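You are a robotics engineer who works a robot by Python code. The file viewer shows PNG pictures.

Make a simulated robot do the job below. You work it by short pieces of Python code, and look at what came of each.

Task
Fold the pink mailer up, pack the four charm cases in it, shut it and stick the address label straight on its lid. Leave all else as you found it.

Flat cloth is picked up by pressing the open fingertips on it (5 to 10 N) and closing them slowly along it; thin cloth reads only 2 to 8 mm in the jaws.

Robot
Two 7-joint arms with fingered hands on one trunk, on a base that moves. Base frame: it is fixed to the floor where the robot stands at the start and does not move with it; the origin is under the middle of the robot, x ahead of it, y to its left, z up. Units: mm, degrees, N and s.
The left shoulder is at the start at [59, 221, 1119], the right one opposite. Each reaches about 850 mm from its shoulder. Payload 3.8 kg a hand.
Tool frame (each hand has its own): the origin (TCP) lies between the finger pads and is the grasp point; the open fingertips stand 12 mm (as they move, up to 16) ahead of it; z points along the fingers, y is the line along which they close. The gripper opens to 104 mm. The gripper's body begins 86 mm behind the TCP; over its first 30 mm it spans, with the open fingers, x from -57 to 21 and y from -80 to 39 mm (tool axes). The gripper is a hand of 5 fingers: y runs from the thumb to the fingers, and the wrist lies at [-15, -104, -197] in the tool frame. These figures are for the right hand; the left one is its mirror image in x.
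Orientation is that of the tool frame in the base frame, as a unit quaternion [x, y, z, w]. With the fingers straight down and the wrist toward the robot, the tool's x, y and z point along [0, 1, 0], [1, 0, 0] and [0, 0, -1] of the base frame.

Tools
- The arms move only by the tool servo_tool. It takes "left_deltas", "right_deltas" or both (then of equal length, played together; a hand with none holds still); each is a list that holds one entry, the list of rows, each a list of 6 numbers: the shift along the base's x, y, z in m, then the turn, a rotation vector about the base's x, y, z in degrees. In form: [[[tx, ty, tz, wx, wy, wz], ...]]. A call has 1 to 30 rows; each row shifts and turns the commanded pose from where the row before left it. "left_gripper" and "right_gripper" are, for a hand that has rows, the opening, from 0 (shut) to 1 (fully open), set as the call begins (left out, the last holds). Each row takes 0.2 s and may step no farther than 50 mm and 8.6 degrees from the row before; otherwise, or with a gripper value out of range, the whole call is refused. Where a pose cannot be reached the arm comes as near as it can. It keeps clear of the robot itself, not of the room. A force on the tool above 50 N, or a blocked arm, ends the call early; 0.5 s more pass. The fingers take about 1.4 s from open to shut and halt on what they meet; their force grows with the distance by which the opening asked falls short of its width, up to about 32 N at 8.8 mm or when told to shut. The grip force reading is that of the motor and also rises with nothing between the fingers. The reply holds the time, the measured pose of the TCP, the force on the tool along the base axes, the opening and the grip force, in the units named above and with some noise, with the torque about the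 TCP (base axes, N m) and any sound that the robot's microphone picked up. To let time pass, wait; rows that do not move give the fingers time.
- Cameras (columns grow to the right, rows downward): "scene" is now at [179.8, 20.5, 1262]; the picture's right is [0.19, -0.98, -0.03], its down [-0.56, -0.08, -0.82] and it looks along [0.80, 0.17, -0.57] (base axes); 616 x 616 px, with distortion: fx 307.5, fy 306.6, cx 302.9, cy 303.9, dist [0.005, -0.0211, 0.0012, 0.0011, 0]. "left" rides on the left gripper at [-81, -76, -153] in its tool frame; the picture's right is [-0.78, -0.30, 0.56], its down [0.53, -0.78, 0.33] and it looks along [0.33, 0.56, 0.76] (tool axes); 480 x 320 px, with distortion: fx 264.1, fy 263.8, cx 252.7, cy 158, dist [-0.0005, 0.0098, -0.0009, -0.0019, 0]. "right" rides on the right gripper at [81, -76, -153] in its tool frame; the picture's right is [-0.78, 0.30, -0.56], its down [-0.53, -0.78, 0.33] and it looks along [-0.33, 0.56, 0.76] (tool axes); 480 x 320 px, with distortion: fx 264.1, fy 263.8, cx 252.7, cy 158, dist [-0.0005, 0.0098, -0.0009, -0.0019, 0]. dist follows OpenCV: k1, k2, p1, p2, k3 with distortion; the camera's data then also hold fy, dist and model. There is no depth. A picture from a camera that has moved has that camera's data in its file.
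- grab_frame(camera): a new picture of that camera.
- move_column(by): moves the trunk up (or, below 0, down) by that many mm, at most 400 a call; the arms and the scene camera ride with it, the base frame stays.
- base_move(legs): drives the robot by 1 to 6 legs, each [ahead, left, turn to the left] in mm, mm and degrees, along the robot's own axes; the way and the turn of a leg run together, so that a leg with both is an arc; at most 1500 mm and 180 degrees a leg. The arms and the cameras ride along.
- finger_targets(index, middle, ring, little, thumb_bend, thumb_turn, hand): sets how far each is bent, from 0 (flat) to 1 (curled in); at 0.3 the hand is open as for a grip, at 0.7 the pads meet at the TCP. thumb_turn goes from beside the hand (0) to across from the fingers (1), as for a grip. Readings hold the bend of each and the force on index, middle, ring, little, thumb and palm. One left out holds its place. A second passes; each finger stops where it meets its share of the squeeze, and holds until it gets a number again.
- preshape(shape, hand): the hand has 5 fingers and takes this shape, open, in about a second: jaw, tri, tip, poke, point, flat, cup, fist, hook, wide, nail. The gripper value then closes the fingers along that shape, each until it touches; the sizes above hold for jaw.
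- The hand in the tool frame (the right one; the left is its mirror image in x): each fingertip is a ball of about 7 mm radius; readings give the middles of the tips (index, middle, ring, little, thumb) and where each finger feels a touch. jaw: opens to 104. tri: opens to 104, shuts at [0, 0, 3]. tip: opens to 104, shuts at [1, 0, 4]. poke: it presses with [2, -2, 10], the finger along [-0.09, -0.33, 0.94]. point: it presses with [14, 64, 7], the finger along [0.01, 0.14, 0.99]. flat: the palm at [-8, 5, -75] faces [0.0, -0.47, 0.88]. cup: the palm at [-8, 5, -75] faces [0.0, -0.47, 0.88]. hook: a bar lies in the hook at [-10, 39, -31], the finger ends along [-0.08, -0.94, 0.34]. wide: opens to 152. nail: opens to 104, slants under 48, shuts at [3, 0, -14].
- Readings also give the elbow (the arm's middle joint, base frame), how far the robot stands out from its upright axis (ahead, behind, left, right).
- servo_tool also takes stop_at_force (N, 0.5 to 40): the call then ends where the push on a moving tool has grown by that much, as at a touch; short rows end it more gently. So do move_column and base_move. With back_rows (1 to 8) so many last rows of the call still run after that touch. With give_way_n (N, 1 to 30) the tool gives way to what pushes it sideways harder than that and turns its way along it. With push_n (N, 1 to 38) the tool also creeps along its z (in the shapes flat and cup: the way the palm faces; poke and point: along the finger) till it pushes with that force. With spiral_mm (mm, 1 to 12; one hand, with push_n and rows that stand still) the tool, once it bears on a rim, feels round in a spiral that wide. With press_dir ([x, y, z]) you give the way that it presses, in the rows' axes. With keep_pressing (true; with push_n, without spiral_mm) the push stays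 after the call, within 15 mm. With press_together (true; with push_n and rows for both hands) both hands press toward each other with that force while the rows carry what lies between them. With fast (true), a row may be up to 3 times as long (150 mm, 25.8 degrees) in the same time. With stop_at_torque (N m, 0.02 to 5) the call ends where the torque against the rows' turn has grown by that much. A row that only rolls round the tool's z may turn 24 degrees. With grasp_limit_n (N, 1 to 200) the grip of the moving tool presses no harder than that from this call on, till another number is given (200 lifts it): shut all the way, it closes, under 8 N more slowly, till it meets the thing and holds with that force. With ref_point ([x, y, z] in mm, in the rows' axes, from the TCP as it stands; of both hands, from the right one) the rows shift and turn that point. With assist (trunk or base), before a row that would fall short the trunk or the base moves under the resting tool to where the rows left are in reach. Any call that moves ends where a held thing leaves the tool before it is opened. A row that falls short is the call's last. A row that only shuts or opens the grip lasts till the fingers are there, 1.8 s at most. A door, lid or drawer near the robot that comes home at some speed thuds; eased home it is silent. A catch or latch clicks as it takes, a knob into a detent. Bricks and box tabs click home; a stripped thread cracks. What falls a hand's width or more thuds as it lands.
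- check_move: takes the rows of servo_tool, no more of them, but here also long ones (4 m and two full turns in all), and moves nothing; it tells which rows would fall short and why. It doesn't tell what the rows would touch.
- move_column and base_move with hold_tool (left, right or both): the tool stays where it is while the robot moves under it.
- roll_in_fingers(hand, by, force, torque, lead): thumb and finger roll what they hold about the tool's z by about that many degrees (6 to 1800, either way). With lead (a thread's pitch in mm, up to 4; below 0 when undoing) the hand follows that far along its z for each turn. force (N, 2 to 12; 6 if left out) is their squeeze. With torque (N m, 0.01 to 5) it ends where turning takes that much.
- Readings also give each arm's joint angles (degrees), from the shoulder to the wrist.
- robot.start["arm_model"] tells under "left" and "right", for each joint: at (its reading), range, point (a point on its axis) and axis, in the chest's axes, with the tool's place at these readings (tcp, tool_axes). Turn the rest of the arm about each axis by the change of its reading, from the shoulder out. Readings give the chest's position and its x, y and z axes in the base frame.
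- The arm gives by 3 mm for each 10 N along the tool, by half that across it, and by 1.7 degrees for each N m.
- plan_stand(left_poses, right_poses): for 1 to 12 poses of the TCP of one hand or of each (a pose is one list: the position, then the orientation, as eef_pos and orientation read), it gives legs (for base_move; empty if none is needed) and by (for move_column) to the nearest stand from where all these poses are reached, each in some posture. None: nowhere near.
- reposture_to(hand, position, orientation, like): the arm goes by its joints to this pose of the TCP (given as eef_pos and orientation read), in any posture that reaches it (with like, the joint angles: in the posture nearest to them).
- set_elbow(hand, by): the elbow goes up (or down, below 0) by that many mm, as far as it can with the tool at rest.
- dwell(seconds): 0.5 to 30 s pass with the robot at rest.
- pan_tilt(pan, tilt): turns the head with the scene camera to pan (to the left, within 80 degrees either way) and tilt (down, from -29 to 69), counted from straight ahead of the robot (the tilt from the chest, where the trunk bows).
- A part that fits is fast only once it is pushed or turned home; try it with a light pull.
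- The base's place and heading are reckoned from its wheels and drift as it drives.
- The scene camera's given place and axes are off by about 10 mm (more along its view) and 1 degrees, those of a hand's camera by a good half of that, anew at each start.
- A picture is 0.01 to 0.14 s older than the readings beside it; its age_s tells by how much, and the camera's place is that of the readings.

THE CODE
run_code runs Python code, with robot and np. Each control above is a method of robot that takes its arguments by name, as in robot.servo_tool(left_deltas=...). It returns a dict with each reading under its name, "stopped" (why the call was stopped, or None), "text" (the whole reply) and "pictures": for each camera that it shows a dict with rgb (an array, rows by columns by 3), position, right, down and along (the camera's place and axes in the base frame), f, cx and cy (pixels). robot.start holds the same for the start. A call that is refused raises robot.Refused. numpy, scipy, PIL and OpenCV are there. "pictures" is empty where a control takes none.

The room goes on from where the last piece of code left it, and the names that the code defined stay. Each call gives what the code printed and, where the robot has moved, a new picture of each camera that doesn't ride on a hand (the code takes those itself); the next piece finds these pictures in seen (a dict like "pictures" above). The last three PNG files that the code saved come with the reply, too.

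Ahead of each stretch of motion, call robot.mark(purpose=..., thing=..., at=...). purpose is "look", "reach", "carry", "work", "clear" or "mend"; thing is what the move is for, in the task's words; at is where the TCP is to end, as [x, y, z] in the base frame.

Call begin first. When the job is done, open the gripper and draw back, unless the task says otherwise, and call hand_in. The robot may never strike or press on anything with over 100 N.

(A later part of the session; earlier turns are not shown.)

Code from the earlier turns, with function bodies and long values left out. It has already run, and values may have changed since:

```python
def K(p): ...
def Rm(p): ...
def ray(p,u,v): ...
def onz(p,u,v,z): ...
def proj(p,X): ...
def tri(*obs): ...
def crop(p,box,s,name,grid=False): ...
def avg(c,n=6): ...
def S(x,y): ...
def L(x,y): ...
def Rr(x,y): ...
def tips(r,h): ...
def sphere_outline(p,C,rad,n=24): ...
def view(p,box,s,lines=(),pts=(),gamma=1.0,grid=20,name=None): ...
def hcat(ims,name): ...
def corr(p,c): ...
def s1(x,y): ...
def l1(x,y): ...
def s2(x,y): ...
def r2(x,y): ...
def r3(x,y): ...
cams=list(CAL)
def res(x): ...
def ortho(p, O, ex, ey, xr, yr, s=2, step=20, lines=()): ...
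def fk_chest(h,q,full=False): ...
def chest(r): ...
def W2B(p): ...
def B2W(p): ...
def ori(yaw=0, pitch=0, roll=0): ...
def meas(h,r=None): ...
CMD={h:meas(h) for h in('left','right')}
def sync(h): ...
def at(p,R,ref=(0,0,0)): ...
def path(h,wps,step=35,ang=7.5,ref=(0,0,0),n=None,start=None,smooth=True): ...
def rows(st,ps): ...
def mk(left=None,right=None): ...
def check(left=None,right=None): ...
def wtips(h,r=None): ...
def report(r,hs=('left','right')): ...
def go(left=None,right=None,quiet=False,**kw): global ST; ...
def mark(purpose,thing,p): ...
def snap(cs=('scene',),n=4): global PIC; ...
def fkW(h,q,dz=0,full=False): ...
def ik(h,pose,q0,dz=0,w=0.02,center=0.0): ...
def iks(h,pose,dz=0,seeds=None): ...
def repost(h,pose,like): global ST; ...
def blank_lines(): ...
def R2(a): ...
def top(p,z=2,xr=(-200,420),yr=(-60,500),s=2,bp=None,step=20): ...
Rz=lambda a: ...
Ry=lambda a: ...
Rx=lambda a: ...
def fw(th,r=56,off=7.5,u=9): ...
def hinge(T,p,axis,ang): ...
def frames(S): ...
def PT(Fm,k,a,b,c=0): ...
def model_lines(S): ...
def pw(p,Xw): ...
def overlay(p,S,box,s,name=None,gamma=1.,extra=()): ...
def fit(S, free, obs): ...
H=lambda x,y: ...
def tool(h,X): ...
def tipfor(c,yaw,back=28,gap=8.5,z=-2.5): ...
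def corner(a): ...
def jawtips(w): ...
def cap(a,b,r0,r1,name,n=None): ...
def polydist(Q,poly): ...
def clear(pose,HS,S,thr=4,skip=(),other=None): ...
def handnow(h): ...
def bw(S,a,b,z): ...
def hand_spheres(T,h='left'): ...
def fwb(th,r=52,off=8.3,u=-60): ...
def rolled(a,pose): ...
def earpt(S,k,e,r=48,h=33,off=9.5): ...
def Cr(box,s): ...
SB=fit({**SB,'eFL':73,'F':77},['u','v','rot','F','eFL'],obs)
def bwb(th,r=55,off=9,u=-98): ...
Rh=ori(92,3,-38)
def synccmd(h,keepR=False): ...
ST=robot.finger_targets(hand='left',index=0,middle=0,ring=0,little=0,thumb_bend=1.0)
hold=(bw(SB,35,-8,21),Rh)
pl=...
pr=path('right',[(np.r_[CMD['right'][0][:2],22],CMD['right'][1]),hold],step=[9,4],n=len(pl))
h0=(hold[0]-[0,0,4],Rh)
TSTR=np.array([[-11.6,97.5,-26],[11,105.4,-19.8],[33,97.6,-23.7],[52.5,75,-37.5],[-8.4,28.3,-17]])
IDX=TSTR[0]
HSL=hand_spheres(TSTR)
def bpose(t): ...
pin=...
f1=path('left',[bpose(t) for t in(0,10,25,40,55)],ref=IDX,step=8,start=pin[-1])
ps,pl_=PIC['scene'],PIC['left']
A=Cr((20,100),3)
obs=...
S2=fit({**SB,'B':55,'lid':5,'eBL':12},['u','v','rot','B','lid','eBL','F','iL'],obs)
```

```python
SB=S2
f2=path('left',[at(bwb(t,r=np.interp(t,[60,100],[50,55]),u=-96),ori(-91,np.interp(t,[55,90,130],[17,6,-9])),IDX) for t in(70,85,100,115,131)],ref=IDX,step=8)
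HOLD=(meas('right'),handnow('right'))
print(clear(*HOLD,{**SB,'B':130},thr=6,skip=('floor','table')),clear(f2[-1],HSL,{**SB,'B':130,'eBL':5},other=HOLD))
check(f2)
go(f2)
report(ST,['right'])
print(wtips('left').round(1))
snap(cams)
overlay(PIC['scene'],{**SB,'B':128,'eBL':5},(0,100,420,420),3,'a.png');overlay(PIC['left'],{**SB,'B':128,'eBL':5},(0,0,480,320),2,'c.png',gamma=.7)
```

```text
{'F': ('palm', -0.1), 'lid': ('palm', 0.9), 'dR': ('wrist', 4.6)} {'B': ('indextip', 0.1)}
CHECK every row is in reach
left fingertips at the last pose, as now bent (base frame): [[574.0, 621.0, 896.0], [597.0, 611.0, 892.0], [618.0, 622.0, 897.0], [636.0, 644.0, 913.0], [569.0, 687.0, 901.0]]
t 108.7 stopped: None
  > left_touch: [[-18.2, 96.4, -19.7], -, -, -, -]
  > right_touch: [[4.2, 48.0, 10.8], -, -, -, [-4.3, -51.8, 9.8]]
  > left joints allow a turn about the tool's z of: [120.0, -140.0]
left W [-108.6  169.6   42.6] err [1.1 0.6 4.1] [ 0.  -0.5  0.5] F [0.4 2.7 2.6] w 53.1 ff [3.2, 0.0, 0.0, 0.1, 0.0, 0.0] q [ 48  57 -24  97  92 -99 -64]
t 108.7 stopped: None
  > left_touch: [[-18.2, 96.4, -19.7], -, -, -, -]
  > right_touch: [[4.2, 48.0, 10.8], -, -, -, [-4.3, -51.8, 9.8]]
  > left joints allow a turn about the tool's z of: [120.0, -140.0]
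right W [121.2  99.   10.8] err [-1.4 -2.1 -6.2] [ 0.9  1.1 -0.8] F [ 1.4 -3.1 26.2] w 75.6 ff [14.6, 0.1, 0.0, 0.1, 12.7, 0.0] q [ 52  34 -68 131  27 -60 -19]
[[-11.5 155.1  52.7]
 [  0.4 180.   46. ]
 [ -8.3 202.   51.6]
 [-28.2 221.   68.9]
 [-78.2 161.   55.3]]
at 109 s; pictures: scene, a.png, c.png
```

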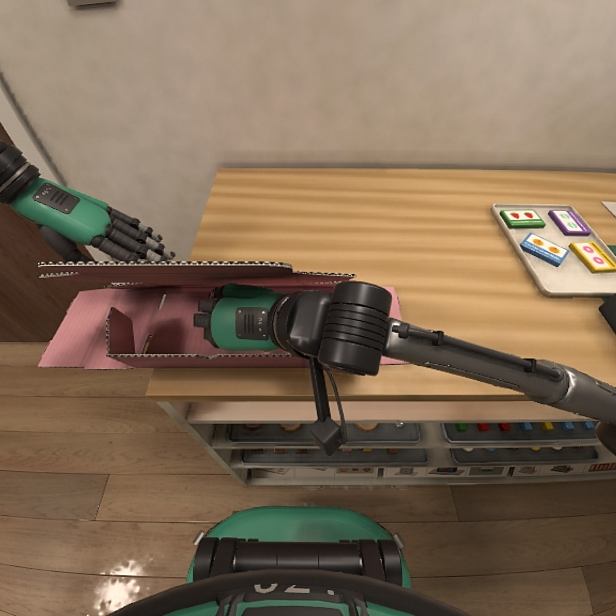

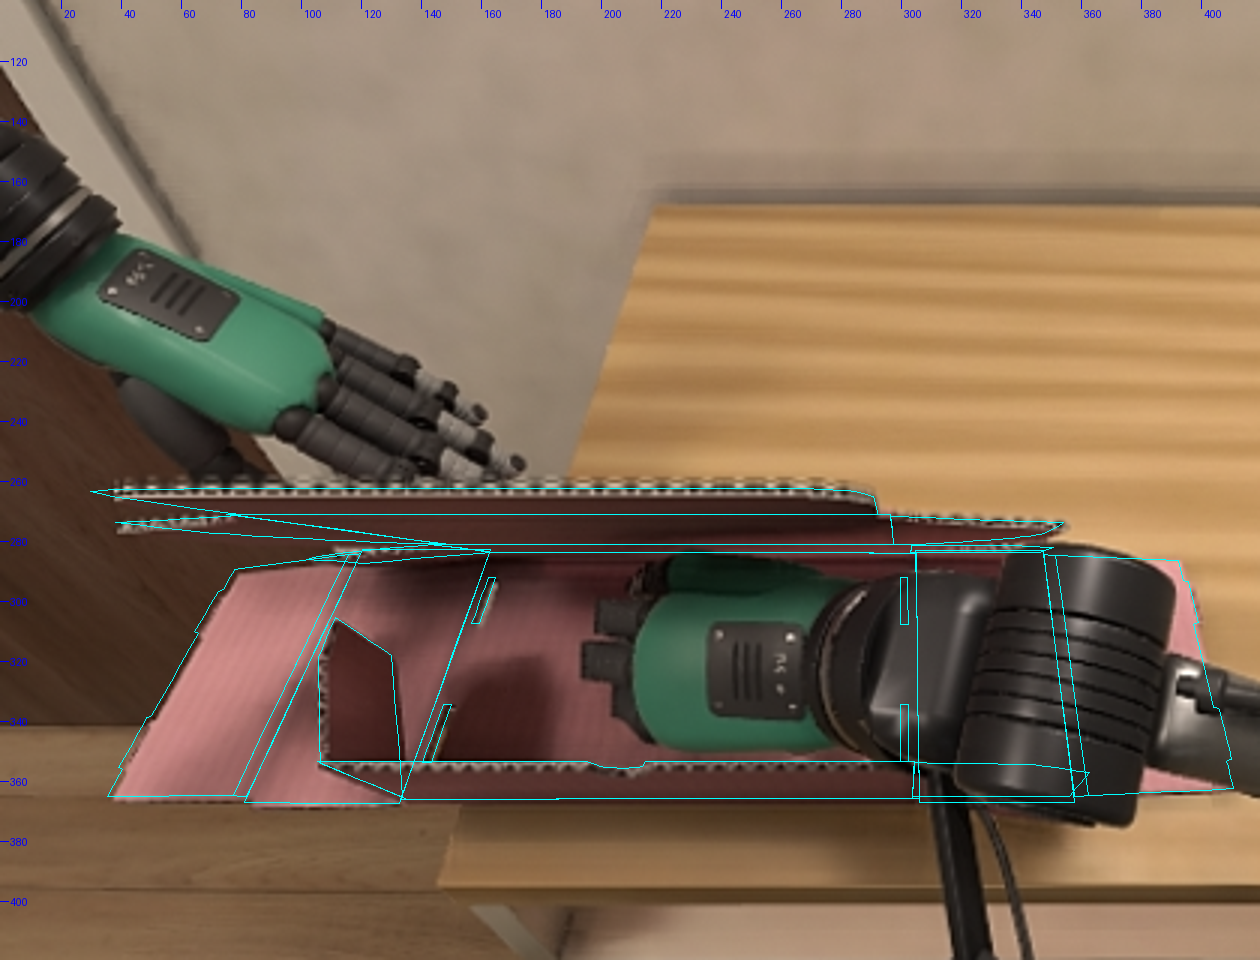

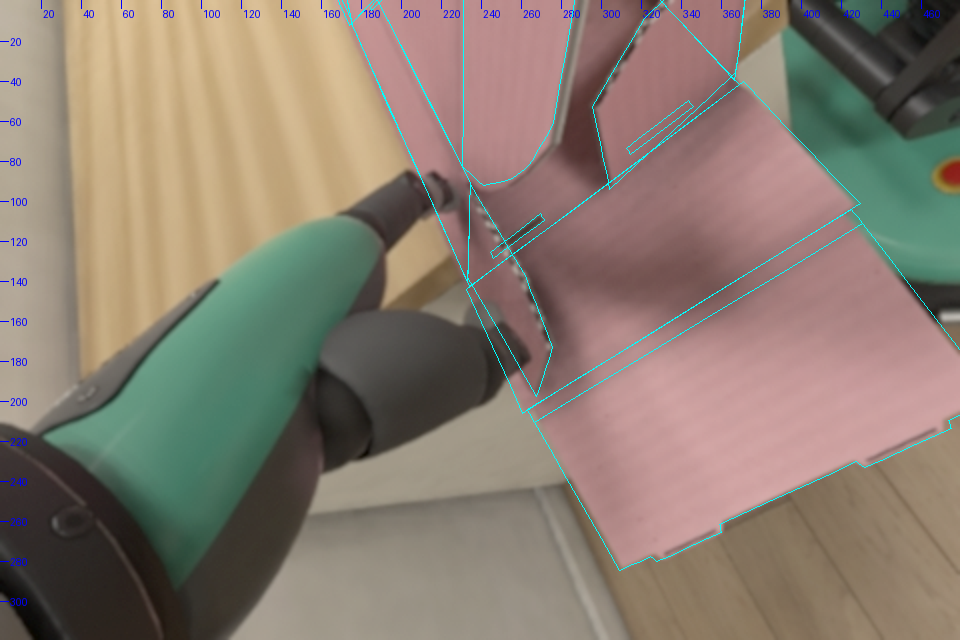

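```python
Rb=ori(-91,-9)
f3=path('left',[at(bwb(136,u=-96),Rb,IDX)],ref=IDX,n=2)
back=path('left',[at(bwb(115,u=-98),ori(-91,-2),IDX),at(bwb(92,u=-104),ori(-90,6),IDX),at(bwb(66,r=46,off=12,u=-128),ori(-88,13),IDX),at(bwb(64,r=42,off=13,u=-160),ori(-86,12),IDX)],ref=IDX,step=14,start=f3[-1])
for po,B in zip(back,np.r_[np.linspace(125,72,6),[72]*20]):print(clear(po,HSL,{**SB,'B':B,'eBL':5},thr=1),end=' ')
check(f3+back)
go(f3)
mark('reach','back left ear of the pink mailer',back[-1][0])
go(back)
ST=robot.finger_targets(hand='left',middle=1,ring=1,little=1);report(ST,['left'])
print(wtips('left').round(1),ST['left_fingertips'])
snap(cams)
S2={**SB,'B':72,'eBL':5}
overlay(PIC['scene'],S2,(0,60,420,420),3,'a.png');overlay(PIC['left'],S2,(0,0,480,320),2,'c.png',gamma=.7)
```

```text
{} {} {} {} {} {} {} {} {} CHECK every row is in reach
left fingertips at the last pose, as now bent (base frame): [[623.0, 694.0, 874.0], [648.0, 682.0, 880.0], [668.0, 696.0, 882.0], [683.0, 724.0, 890.0], [614.0, 754.0, 861.0]]
t 109.7 stopped: None
  > left_touch: [[-22.1, 102.8, -31.1], -, -, -, -]
  > right_touch: [[4.3, 47.6, 10.4], -, -, -, [-5.3, -51.8, 9.5]]
  > left joints allow a turn about the tool's z of: [120.0, -140.0]
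left W [-109.3  166.8   38.4] err [0.4 1.8 2.6] [-0.  -0.1  0.7] F [1.3 2.9 1.8] w 62.8 ff [4.3, 0.0, 0.0, 0.1, 0.0, 0.0] q [ 46  58 -24  98  92 -98 -63]
t 112.8 stopped: None
  > right_touch: [[3.4, 48.0, 10.0], -, -, -, [-5.6, -51.9, 10.6]]
  > left joints allow a turn about the tool's z of: [80.0, -250.0]
left W [-166.2  221.2  -13.2] err [-1.7  1.1 -1. ] [-0.4 -0.2  0.1] F [ 0.7 -0.4 -0.1] w 54.0 ff [0.1, 0.0, 0.0, 0.0, 0.0, 0.0] q [ 49  49 -20  63 100 -98 -86]
t 114.1 stopped: None
  > left_mean force: [0.1, 0.08, 0.02]
  > right_mean force: [-1.83, -2.3, 26.24]
  > right_touch: [[4.2, 47.5, 10.4], -, -, -, [-5.1, -51.9, 10.4]]
left W [-166.3  221.3  -13.5] err [-1.8  1.2 -1.3] [-0.5 -0.2  0.1] F [ 0.1 -0.   0.4] w 53.8 ff [0.1, 0.0, 0.0, 0.0, 0.1, 0.0] q [ 49  49 -20  63 100 -98 -87]
[[ -77.7  216.7   31.8]
 [-121.8  235.2  -12.6]
 [-127.1  256.2  -10.9]
 [-138.   273.4    2.6]
 [-141.8  215.3    8.9]] [[-11.3, 95.6, -25.6], [10.7, 44.5, 8.6], [32.0, 41.2, 5.9], [49.8, 34.7, -9.5], [-7.9, 28.1, -16.8]]
at 114 s; pictures: scene, a.png, c.png
```

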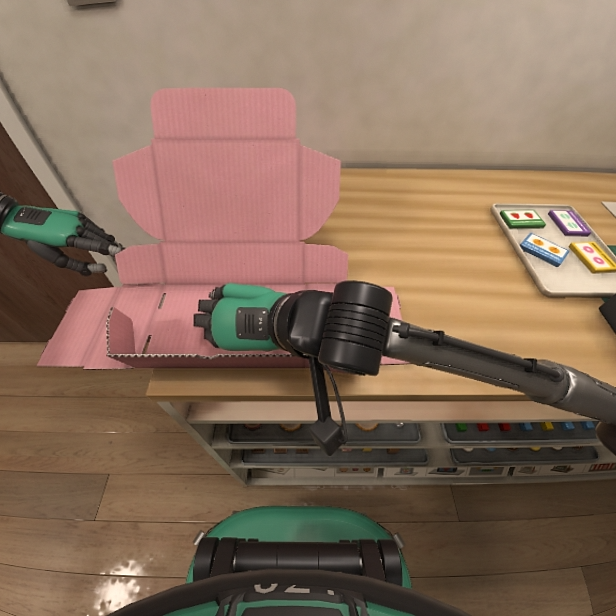

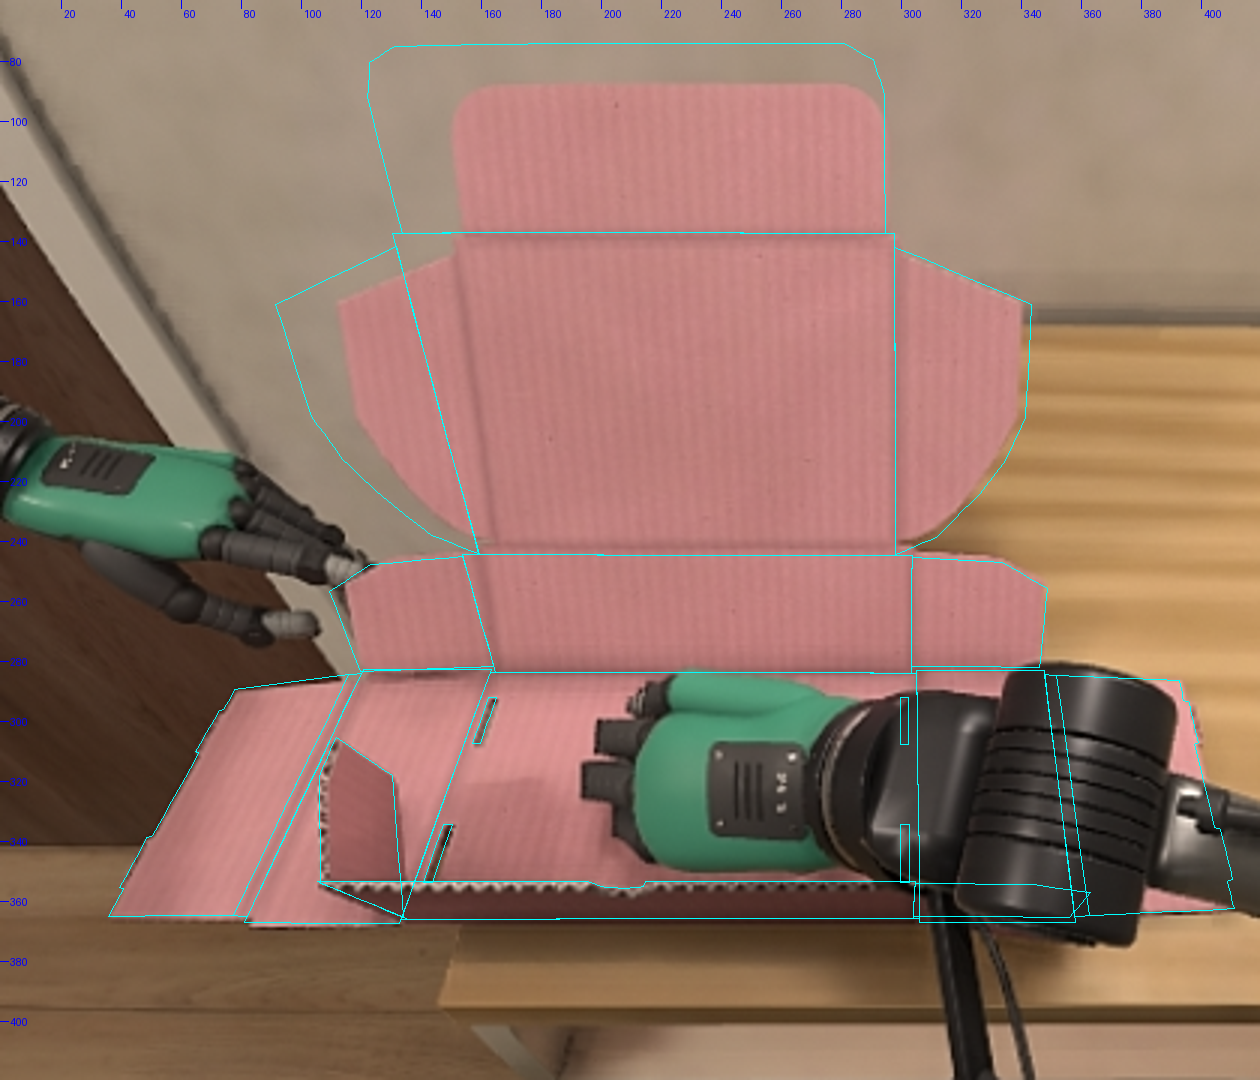

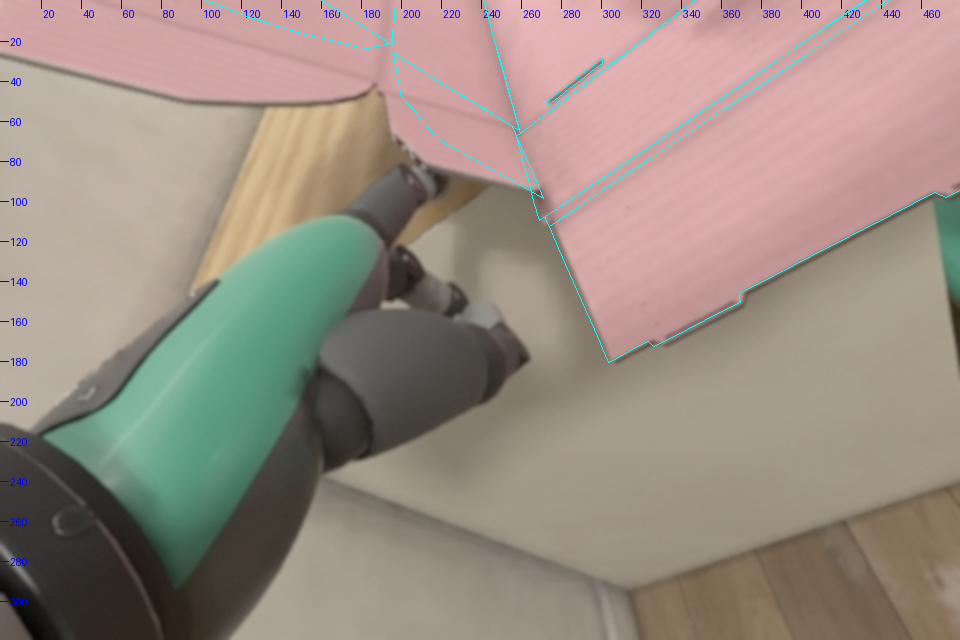

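```python
snap(cams);ps,pl_=PIC['scene'],PIC['left']
A=Cr((0,60),3)
obs=[(ps,'floor',-109,55,*A(495,699)),(ps,'floor',-109,24,*A(479,744)),(ps,'floor',-109,-24,*A(451,825)),(ps,'iR',257.5,68,*A(1180,680)),(ps,'F',-112.5,-142.5,*A(322,884)),
(ps,'lid',-104,141.5,*A(490,545)),(ps,'lid',104,141.5,*A(893,546)),(ps,'dL',-163,258,*A(338,302)),(ps,'dR',163,258,*A(1022,302)),(ps,'eBR',182,124,*A(1043,582)),(ps,'eBL',-182,124,*A(343,583)),(ps,'tuck',0,349,*A(670,84)),
(pl_,'floor',-109,55,*H(549,103)),(pl_,'floor',-109,24,*H(604,62)),(pl_,'iL',-257.5,68,*H(609,362)),(pl_,'eBL',-182,77,*H(540,191)),(pl_,'eBL',-182,124,*H(424,163)),(pl_,'lid',-104,141.5,*H(376,88))]
S2=fit({**SB,'B':60,'lid':0,'eBL':5},['u','v','rot','B','lid','tuck','eBL','F','iL'],obs)
overlay(ps,S2,(0,60,420,420),3,'a.png');overlay(pl_,S2,(0,0,480,320),2,'c.png',gamma=.7)
```

```text
rms 0.66 {'u': 87.1, 'v': 112.5, 'rot': 0.4, 'B': 55.1, 'lid': 2.2, 'tuck': -7.4, 'eBL': 7.9, 'F': 75.0, 'iL': -7.8}
at 114 s; pictures: a.png, c.png
```

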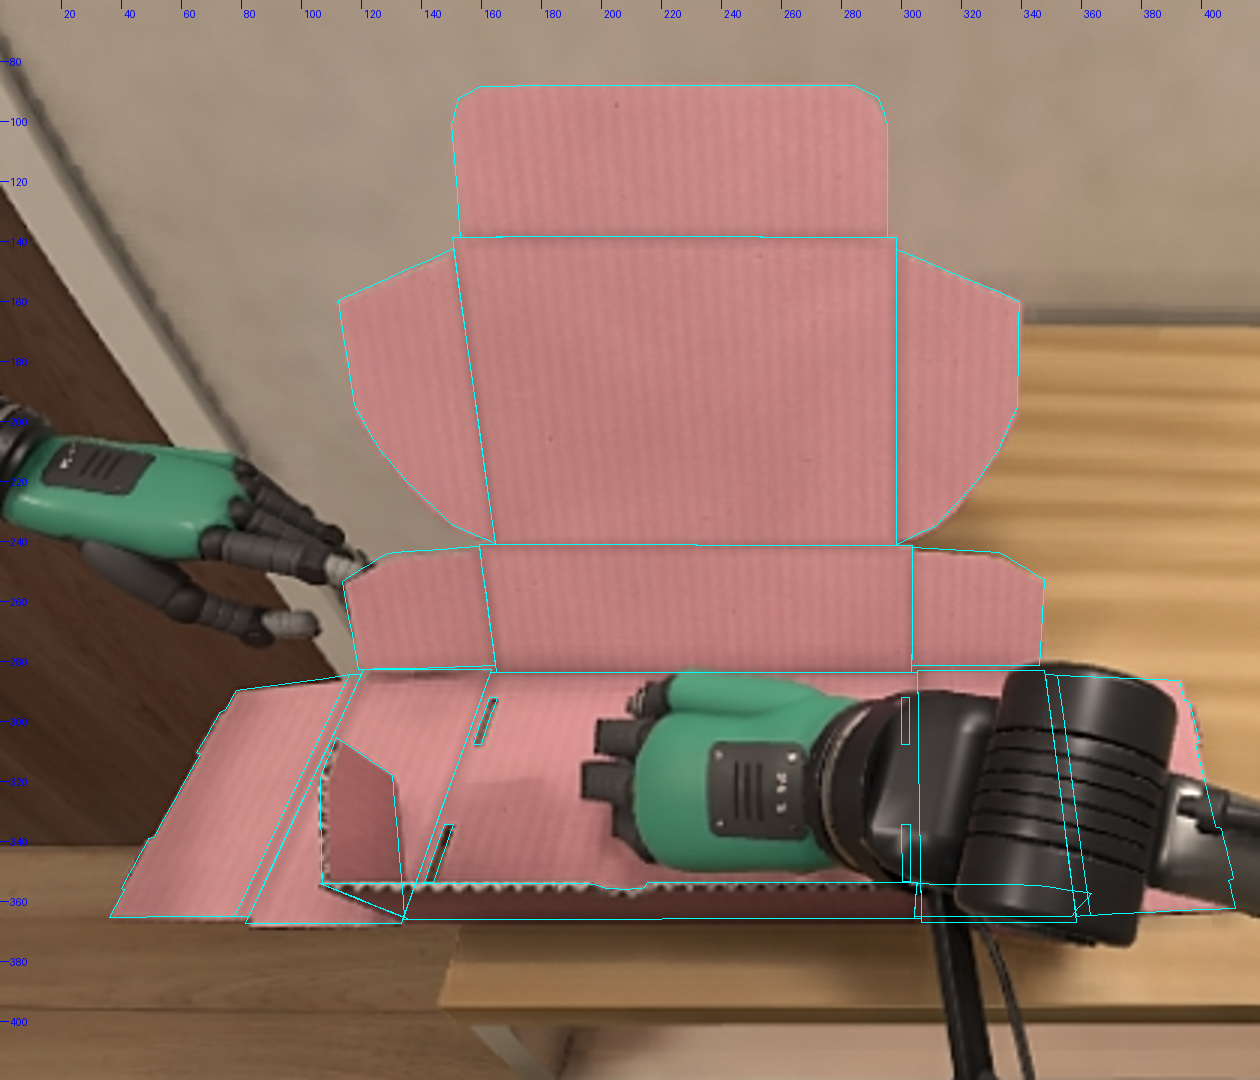

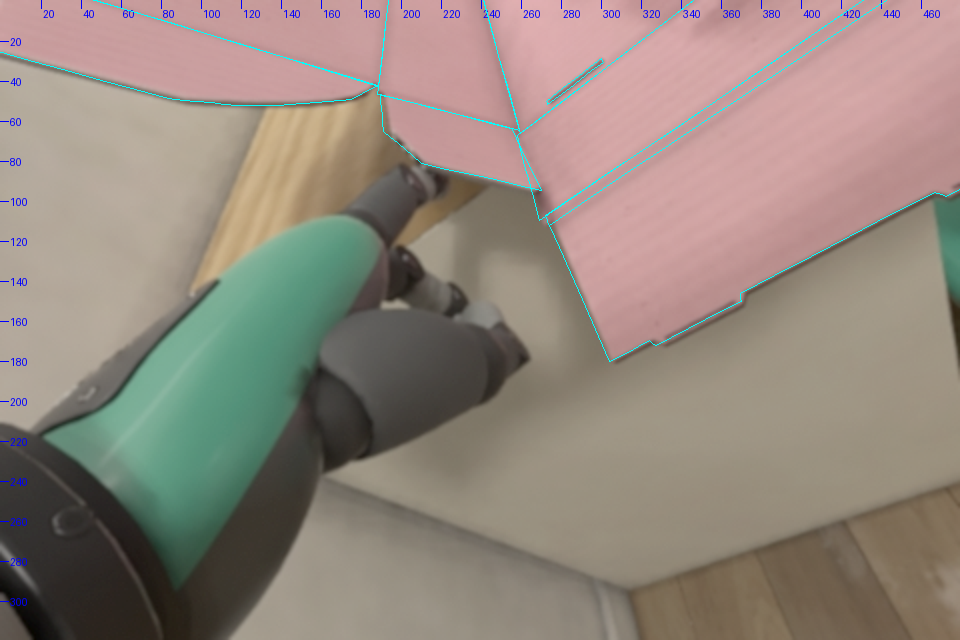

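```python
SB=S2
def cmdtips(h):
    r=robot.check_move(**{h+'_deltas':[[[0,0,0,0,0,0]]]})
    X=B2W(np.array(r[h+' fingertips at the last pose, as now bent (base frame)'],float));return (X-CMD[h][0])@CMD[h][1]
TP=cmdtips('left');print(TP.round())
HP=hand_spheres(TP);IDX=TP[0]
HOLD=(meas('right'),handnow('right'))
plan=[(8,58,12,-86),(14,70,6,-88),(35,76,-2,-90),(60,74,-8,-90),(85,66,-10,-90),(110,58,-10,-90),(138,52,-10,-90)]
wp=[]
for e,B,pt,yw in plan:
    S_={**SB,'B':B,'eBL':e};po=at(earpt(S_,'eBL',e,r=50,h=24,off=9.5),ori(yw,pt),IDX);wp.append(po)
    print(e,B,(po[0]+po[1]@IDX).round(),clear(po,HP,S_,thr=6,other=HOLD))
```

```text
[[-11.  97. -26.]
 [ 12.  44.   8.]
 [ 33.  42.   7.]
 [ 50.  34. -10.]
 [ -8.  28. -18.]]
8 58 [-77. 199.  21.] {'eBL': ('index', -3.4), 'iL': ('thumb', 2.9)}
14 70 [-77. 190.  25.] {'eBL': ('index', 0.1)}
35 76 [-72. 170.  30.] {'eBL': ('indextip', 1.6), 'iL': ('middletip', 2.8)}
60 74 [-59. 154.  35.] {'eBL': ('indextip', 1.6), 'tL': ('middletip', 5.4), 'iL': ('middletip', 1.1)}
85 66 [-39. 150.  43.] {'eBL': ('indextip', 1.6)}
110 58 [-17. 155.  48.] {'eBL': ('indextip', 1.6)}
138 52 [  5. 168.  45.] {'eBL': ('indextip', 1.6)}
at 114 s; pictures: scene
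```

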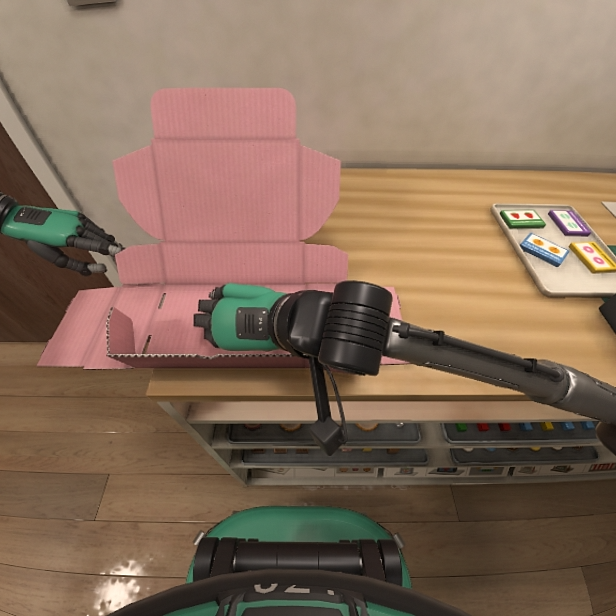

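```python
print(ST['left_bend'])
ST=robot.dwell(seconds=1.0);report(ST,['left']);print(ST['left_bend'],ST['left_fingertips'])
snap(cams);overlay(PIC['scene'],SB,(0,60,420,420),3,'a.png')
```

```text
[0.0, 0.4, 0.42, 0.48, 1.0, 0.76]
t 115.1 stopped: None
  > left_mean force: [-0.08, 0.04, 0.31]
  > right_mean force: [-1.63, -2.2, 26.5]
  > right_touch: [[4.2, 48.0, 10.6], -, -, -, [-5.0, -51.9, 10.4]]
left W [-166.3  221.3  -13.5] err [-1.8  1.2 -1.3] [-0.5 -0.2  0.1] F [-0.3  0.1  0.1] w 50.1 ff [0.0, 0.0, 0.0, 0.1, 0.0, 0.0] q [ 49  49 -20  63 100 -98 -87]
[0.0, 0.79, 0.78, 0.72, 1.0, 0.73] [[-11.3, 95.6, -25.6], [9.9, -9.1, -14.2], [24.5, -15.9, -11.6], [39.8, 0.1, -12.3], [-8.8, 31.3, -21.3]]
at 115 s; pictures: scene, a.png
```

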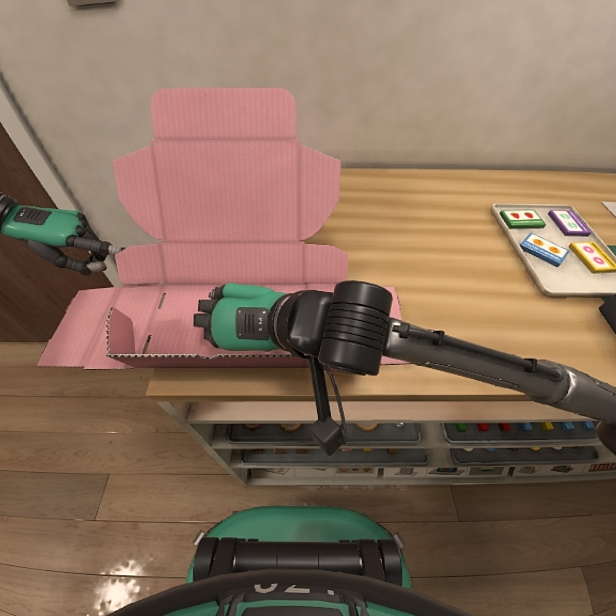

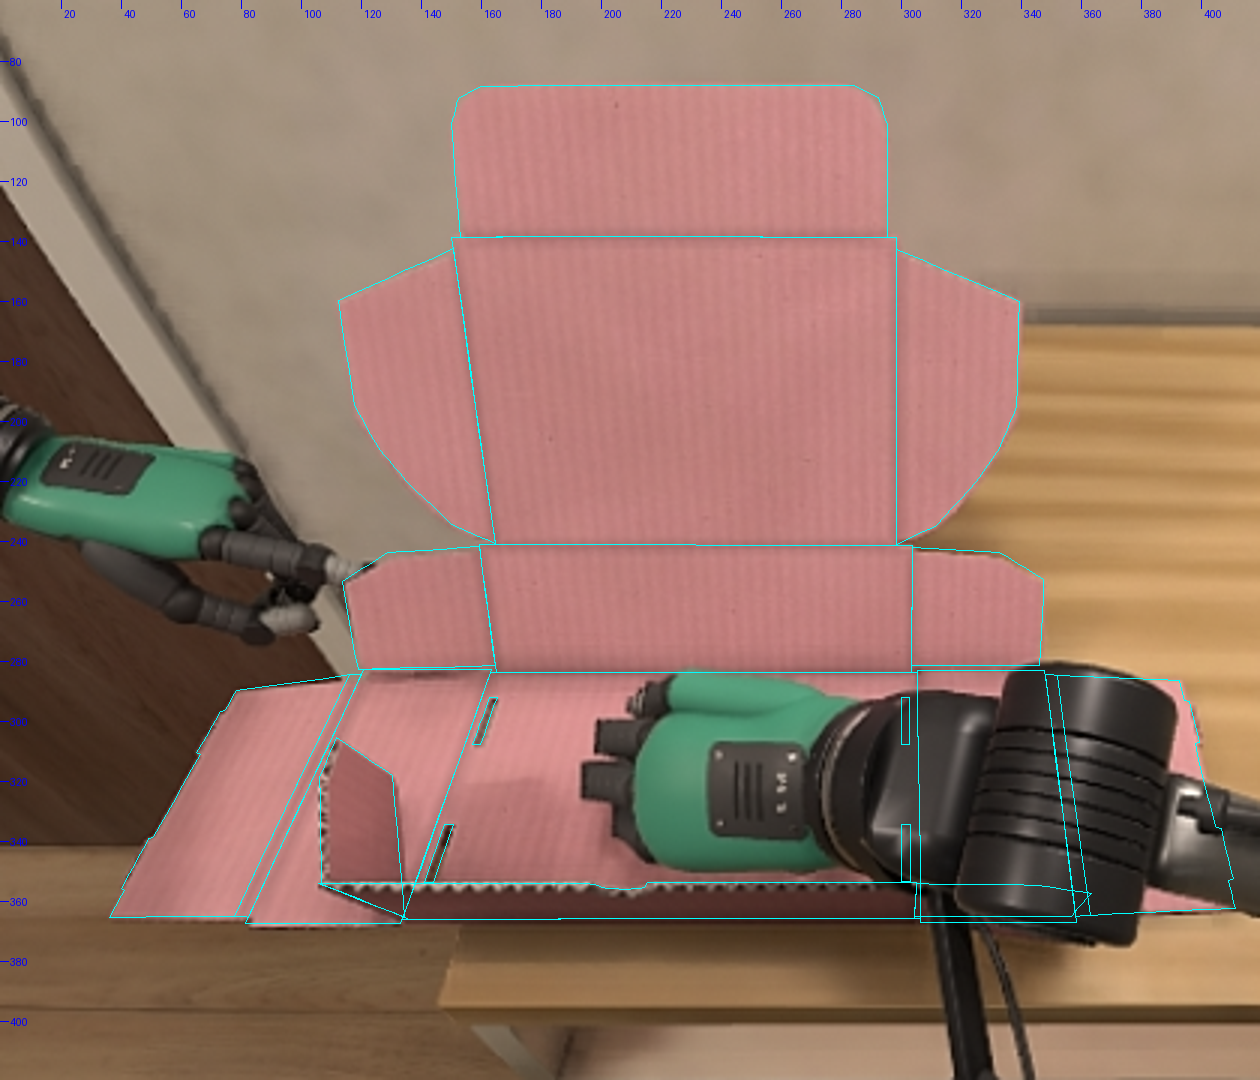

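```python
TP=np.array(ST['left_fingertips']);HP=hand_spheres(TP);IDX=TP[0]
plan=[(14,68,4,-88),(35,76,-4,-90),(62,74,-8,-90)]
wp=[]
for e,B,pt,yw in plan:
    S_={**SB,'B':B,'eBL':e};po=at(earpt(S_,'eBL',e,r=50,h=27,off=9.5),ori(yw,pt),IDX);wp.append(po)
    print(e,B,(po[0]+po[1]@IDX).round(),clear(po,HP,S_,thr=6,other=HOLD))
pl=path('left',wp,ref=IDX,step=11);check(pl)
mark('work','back left ear of the pink mailer',pl[-1][0])
go(pl);print(wtips('left').round(1))
snap(cams);S2={**SB,'B':74,'eBL':62}
overlay(PIC['scene'],S2,(0,60,420,420),3,'a.png');overlay(PIC['left'],S2,(0,0,480,320),2,'c.png',gamma=.7)
```

```text
14 68 [-77. 192.  28.] {'eBL': ('index', -1.7)}
35 76 [-72. 171.  33.] {'eBL': ('indextip', 1.6)}
62 74 [-57. 154.  38.] {'eBL': ('indextip', 1.6)}
CHECK every row is in reach
left fingertips at the last pose, as now bent (base frame): [[566.0, 664.0, 888.0], [573.0, 771.0, 892.0], [586.0, 779.0, 890.0], [604.0, 766.0, 888.0], [559.0, 728.0, 894.0]]
t 117.0 stopped: None
  > left_touch: [[-16.6, 110.2, -34.3], -, -, -, -]
  > right_touch: [[4.4, 48.2, 9.8], -, -, -, [-4.7, -52.6, 9.7]]
  > left joints allow a turn about the tool's z of: [120.0, -150.0]
left W [-156.   166.    25.1] err [-0.3  0.8 -1.2] [-0.   0.1  0.3] F [-0.8  0.4 -0.8] w 50.8 ff [0.7, 0.0, 0.0, 0.1, 0.1, 0.0] q [ 44  61 -22  93  94 -97 -71]
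[[ -51.   154.7   42.1]
 [-159.6  175.8   79.7]
 [-169.6  189.5   77.5]
 [-156.7  202.    38. ]
 [-115.6  153.7   53.5]]
at 117 s; pictures: scene, a.png, c.png
```

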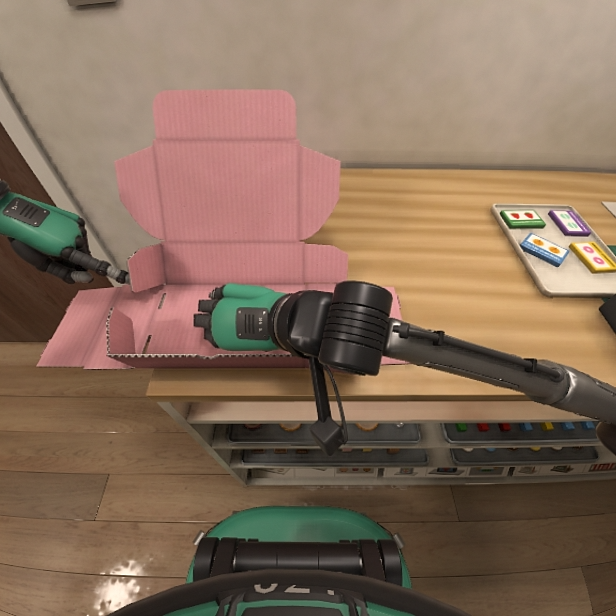

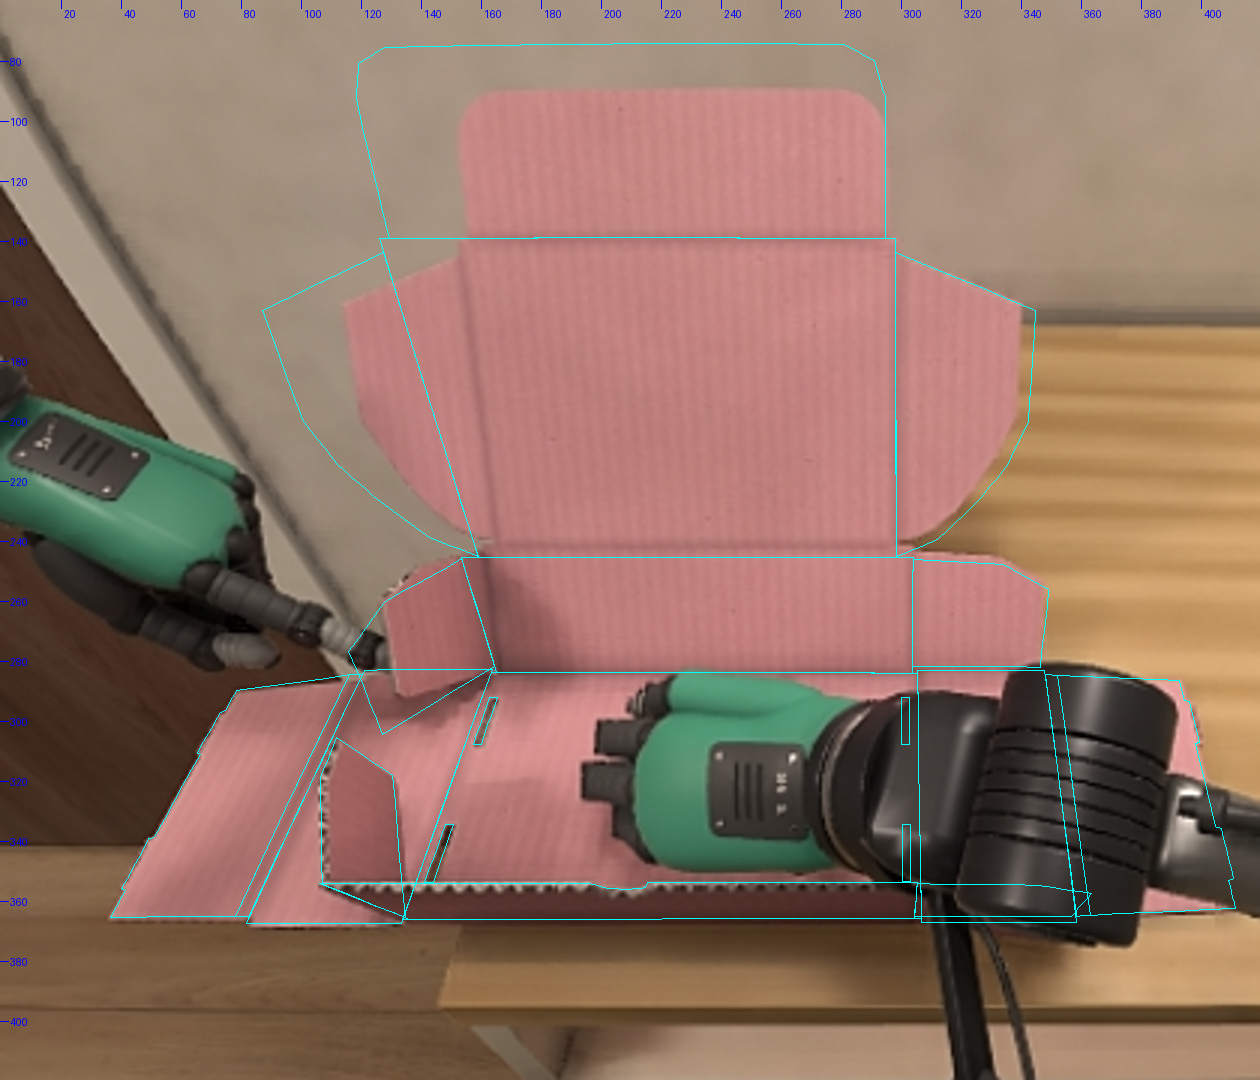

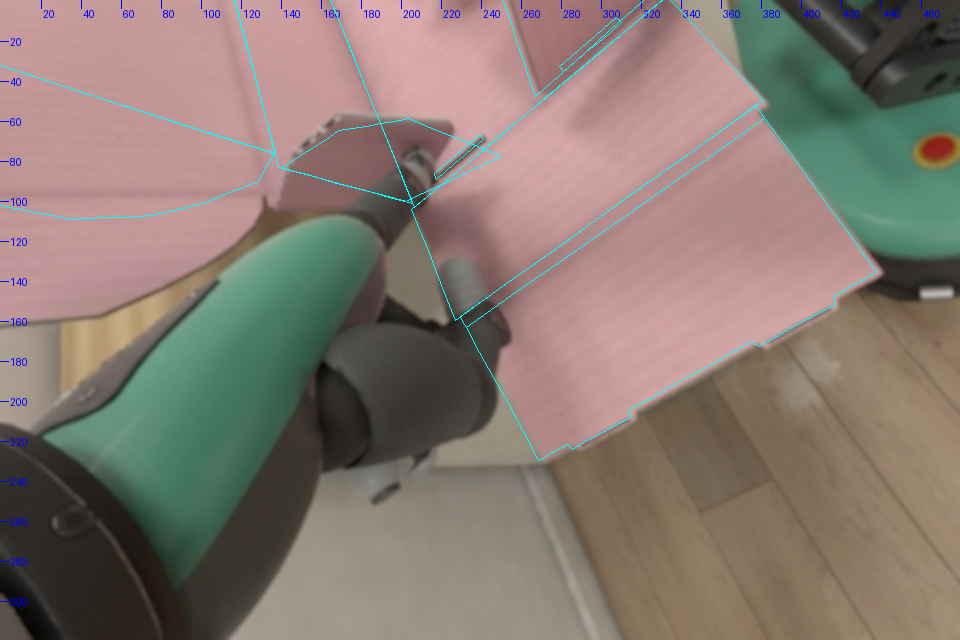

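```python
ps,pl_=PIC['scene'],PIC['left'];A=Cr((0,60),3)
obs=[(ps,'eBL',-182,77,*A(400,697)),(ps,'eBL',-182,124,*A(385,603)),(pl_,'eBL',-182,77,*H(453,123)),(pl_,'eBL',-182,124,*H(337,117)),(ps,'dL',-163,258,*A(341,305)),(ps,'lid',-104,141.5,*A(492,545))]
S2=fit({**SB,'eBL':65},['B','eBL','lid'],obs)
Q=frames(S2)['eBL'];print('contact in ear frame',((wtips('left')[0]-Q[:3,3])@Q[:3,:3]).round(1))
TP=np.array(ST['left_fingertips']);HP=hand_spheres(TP);IDX=TP[0]
wp=[]
for e,B,r_,h_ in[(88,53,52,17),(108,52,52,20),(128,50,52,22),(145,49,52,23)]:
    S_={**SB,'B':B,'eBL':e};po=at(earpt(S_,'eBL',e,r=r_,h=h_,off=9.5),ori(-88,-8),IDX);wp.append(po)
    print(e,B,(po[0]+po[1]@IDX).round(),clear(po,HP,S_,thr=6,other=HOLD))
pl=path('left',wp,ref=IDX,step=11);check(pl)
go(pl);print(wtips('left').round(1))
snap(cams);S2={**SB,'B':50,'eBL':143}
overlay(PIC['scene'],S2,(0,160,320,380),4,'a.png');overlay(PIC['left'],S2,(0,0,480,320),2,'c.png',gamma=.7)
```

```text
rms 1.5 {'B': 55.3, 'eBL': 72.3, 'lid': 0.6}
contact in ear frame [-165.7   89.3   -9.6]
88 53 [-37. 154.  46.] {'eBL': ('indextip', 1.6)}
108 52 [-19. 156.  50.] {'eBL': ('indextip', 1.6)}
128 50 [ -1. 163.  48.] {'eBL': ('indextip', 1.6)}
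145 49 [ 11. 172.  44.] {'eBL': ('indextip', 1.6)}
CHECK every row is in reach
left fingertips at the last pose, as now bent (base frame): [[593.0, 598.0, 894.0], [596.0, 707.0, 933.0], [607.0, 720.0, 930.0], [622.0, 710.0, 890.0], [580.0, 661.0, 906.0]]
t 118.9 stopped: None
  > left_touch: [[-13.1, 107.6, -28.9], -, -, -, -]
  > right_touch: [[3.8, 48.2, 9.9], -, -, -, [-5.5, -52.1, 10.2]]
  > left joints allow a turn about the tool's z of: [120.0, -130.0]
left W [-92.8 179.2  26.7] err [ 1.1 -0.8  0.2] [-0.2 -0.1 -0.1] F [-0.  -0.9  0.4] w 47.9 ff [0.6, 0.0, 0.0, 0.0, 0.0, 0.0] q [ 48  54 -26  96  90 -96 -61]
[[ 10.4 167.3  42.6]
 [-92.2 188.8  84. ]
 [-93.8 204.   90.6]
 [-93.2 215.5  38.3]
 [-52.1 168.1  55.2]]
at 120 s; pictures: scene, a.png, c.png
```

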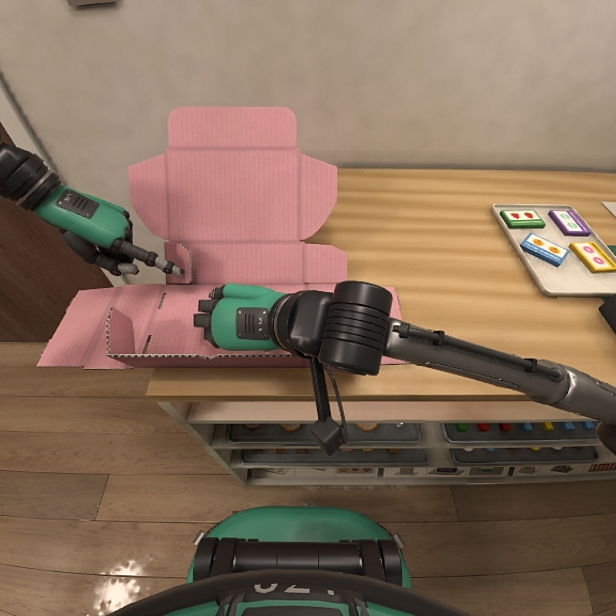

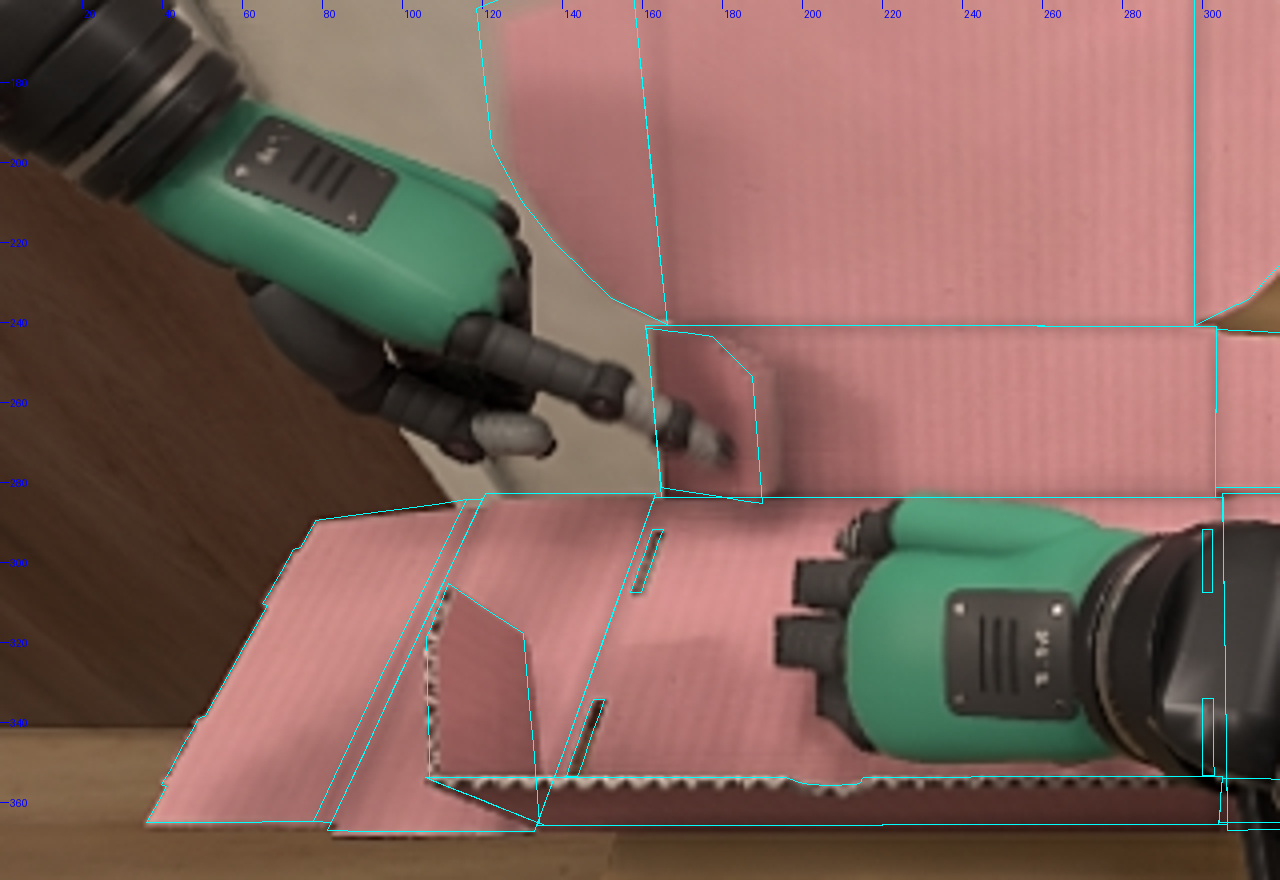

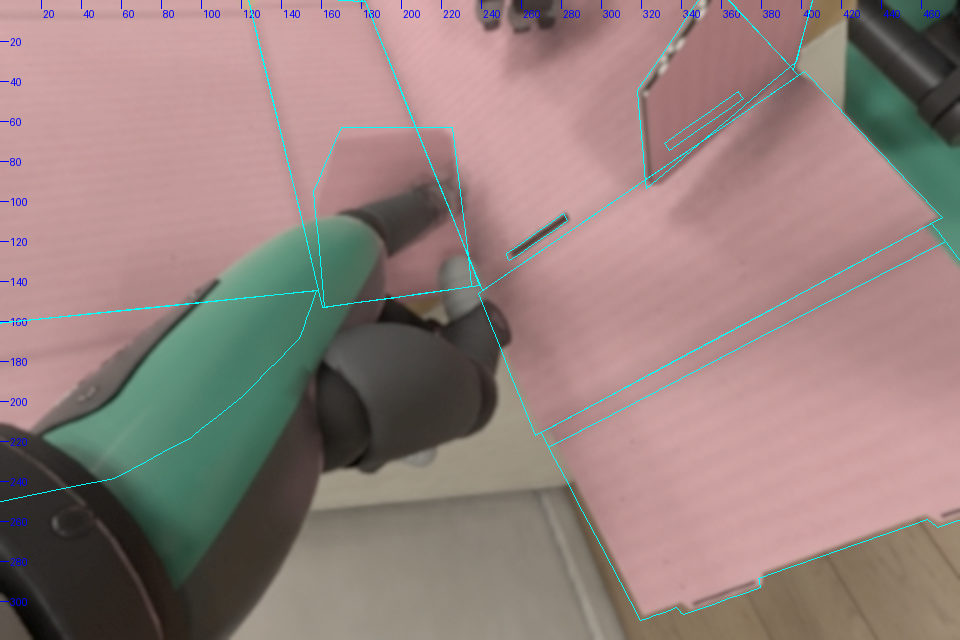

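```python
wp=[]
for e,B,r_,h_,o in[(122,47,52,22,10),(98,50,52,20,10),(76,52,52,19,14)]:
    S_={**SB,'B':B,'eBL':e};wp.append(at(earpt(S_,'eBL',e,r=r_,h=h_,off=o),ori(-88,-8),IDX))
wp.append(at((-95,146,72),ori(-88,6),IDX))
pl=path('left',wp,ref=IDX,step=[14,16,18,24]);check(pl)
mark('clear','back left ear of the pink mailer',pl[-1][0])
go(pl)
ST=robot.finger_targets(hand='left',index=.3,middle=.3,ring=.3,little=.3,thumb_bend=.68,thumb_turn=1);report(ST,['left']);print(ST['left_fingertips'],ST['left_bend'])
snap(cams);S2={**SB,'B':52,'eBL':77}
overlay(PIC['scene'],S2,(0,60,420,420),3,'a.png');overlay(PIC['left'],S2,(0,0,480,320),2,'c.png',gamma=.7)
```

```text
CHECK every row is in reach
left fingertips at the last pose, as now bent (base frame): [[541.0, 702.0, 917.0], [556.0, 813.0, 936.0], [571.0, 818.0, 942.0], [583.0, 808.0, 893.0], [541.0, 765.0, 918.0]]
t 124.2 stopped: None
  > right_touch: [[4.3, 47.7, 9.9], -, -, -, [-5.5, -51.7, 9.8]]
  > left joints allow a turn about the tool's z of: [100.0, -260.0]
left W [-194.1  156.8   30.2] err [-1.1  2.4  0.1] [0.1 0.  0. ] F [-0.9  0.1  0. ] w 46.1 ff [0.0, 0.0, 0.0, 0.1, 0.0, 0.0] q [ 37  63 -13  82 107 -98 -81]
t 125.5 stopped: None
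  > left_mean force: [-0.08, -0.15, 0.0]
  > right_mean force: [-1.81, -2.47, 26.26]
  > right_touch: [[4.1, 48.7, 9.7], -, -, -, [-6.1, -51.7, 10.7]]
left W [-192.7  155.1   30.5] err [0.3 0.7 0.4] [-0.3  0.1  0. ] F [-0.  -0.3  0.8] w 52.2 ff [0.0, 0.0, 0.0, 0.0, 0.0, 0.0] q [ 37  63 -13  82 107 -98 -81]
[[-6.7, 59.7, 1.9], [10.3, 10.0, -19.7], [26.1, 2.0, -27.6], [38.7, 35.1, -10.7], [-0.8, -6.1, 1.9]] [0.29, 0.76, 0.79, 0.49, 0.69, 1.0]
at 126 s; pictures: scene, a.png, c.png
```

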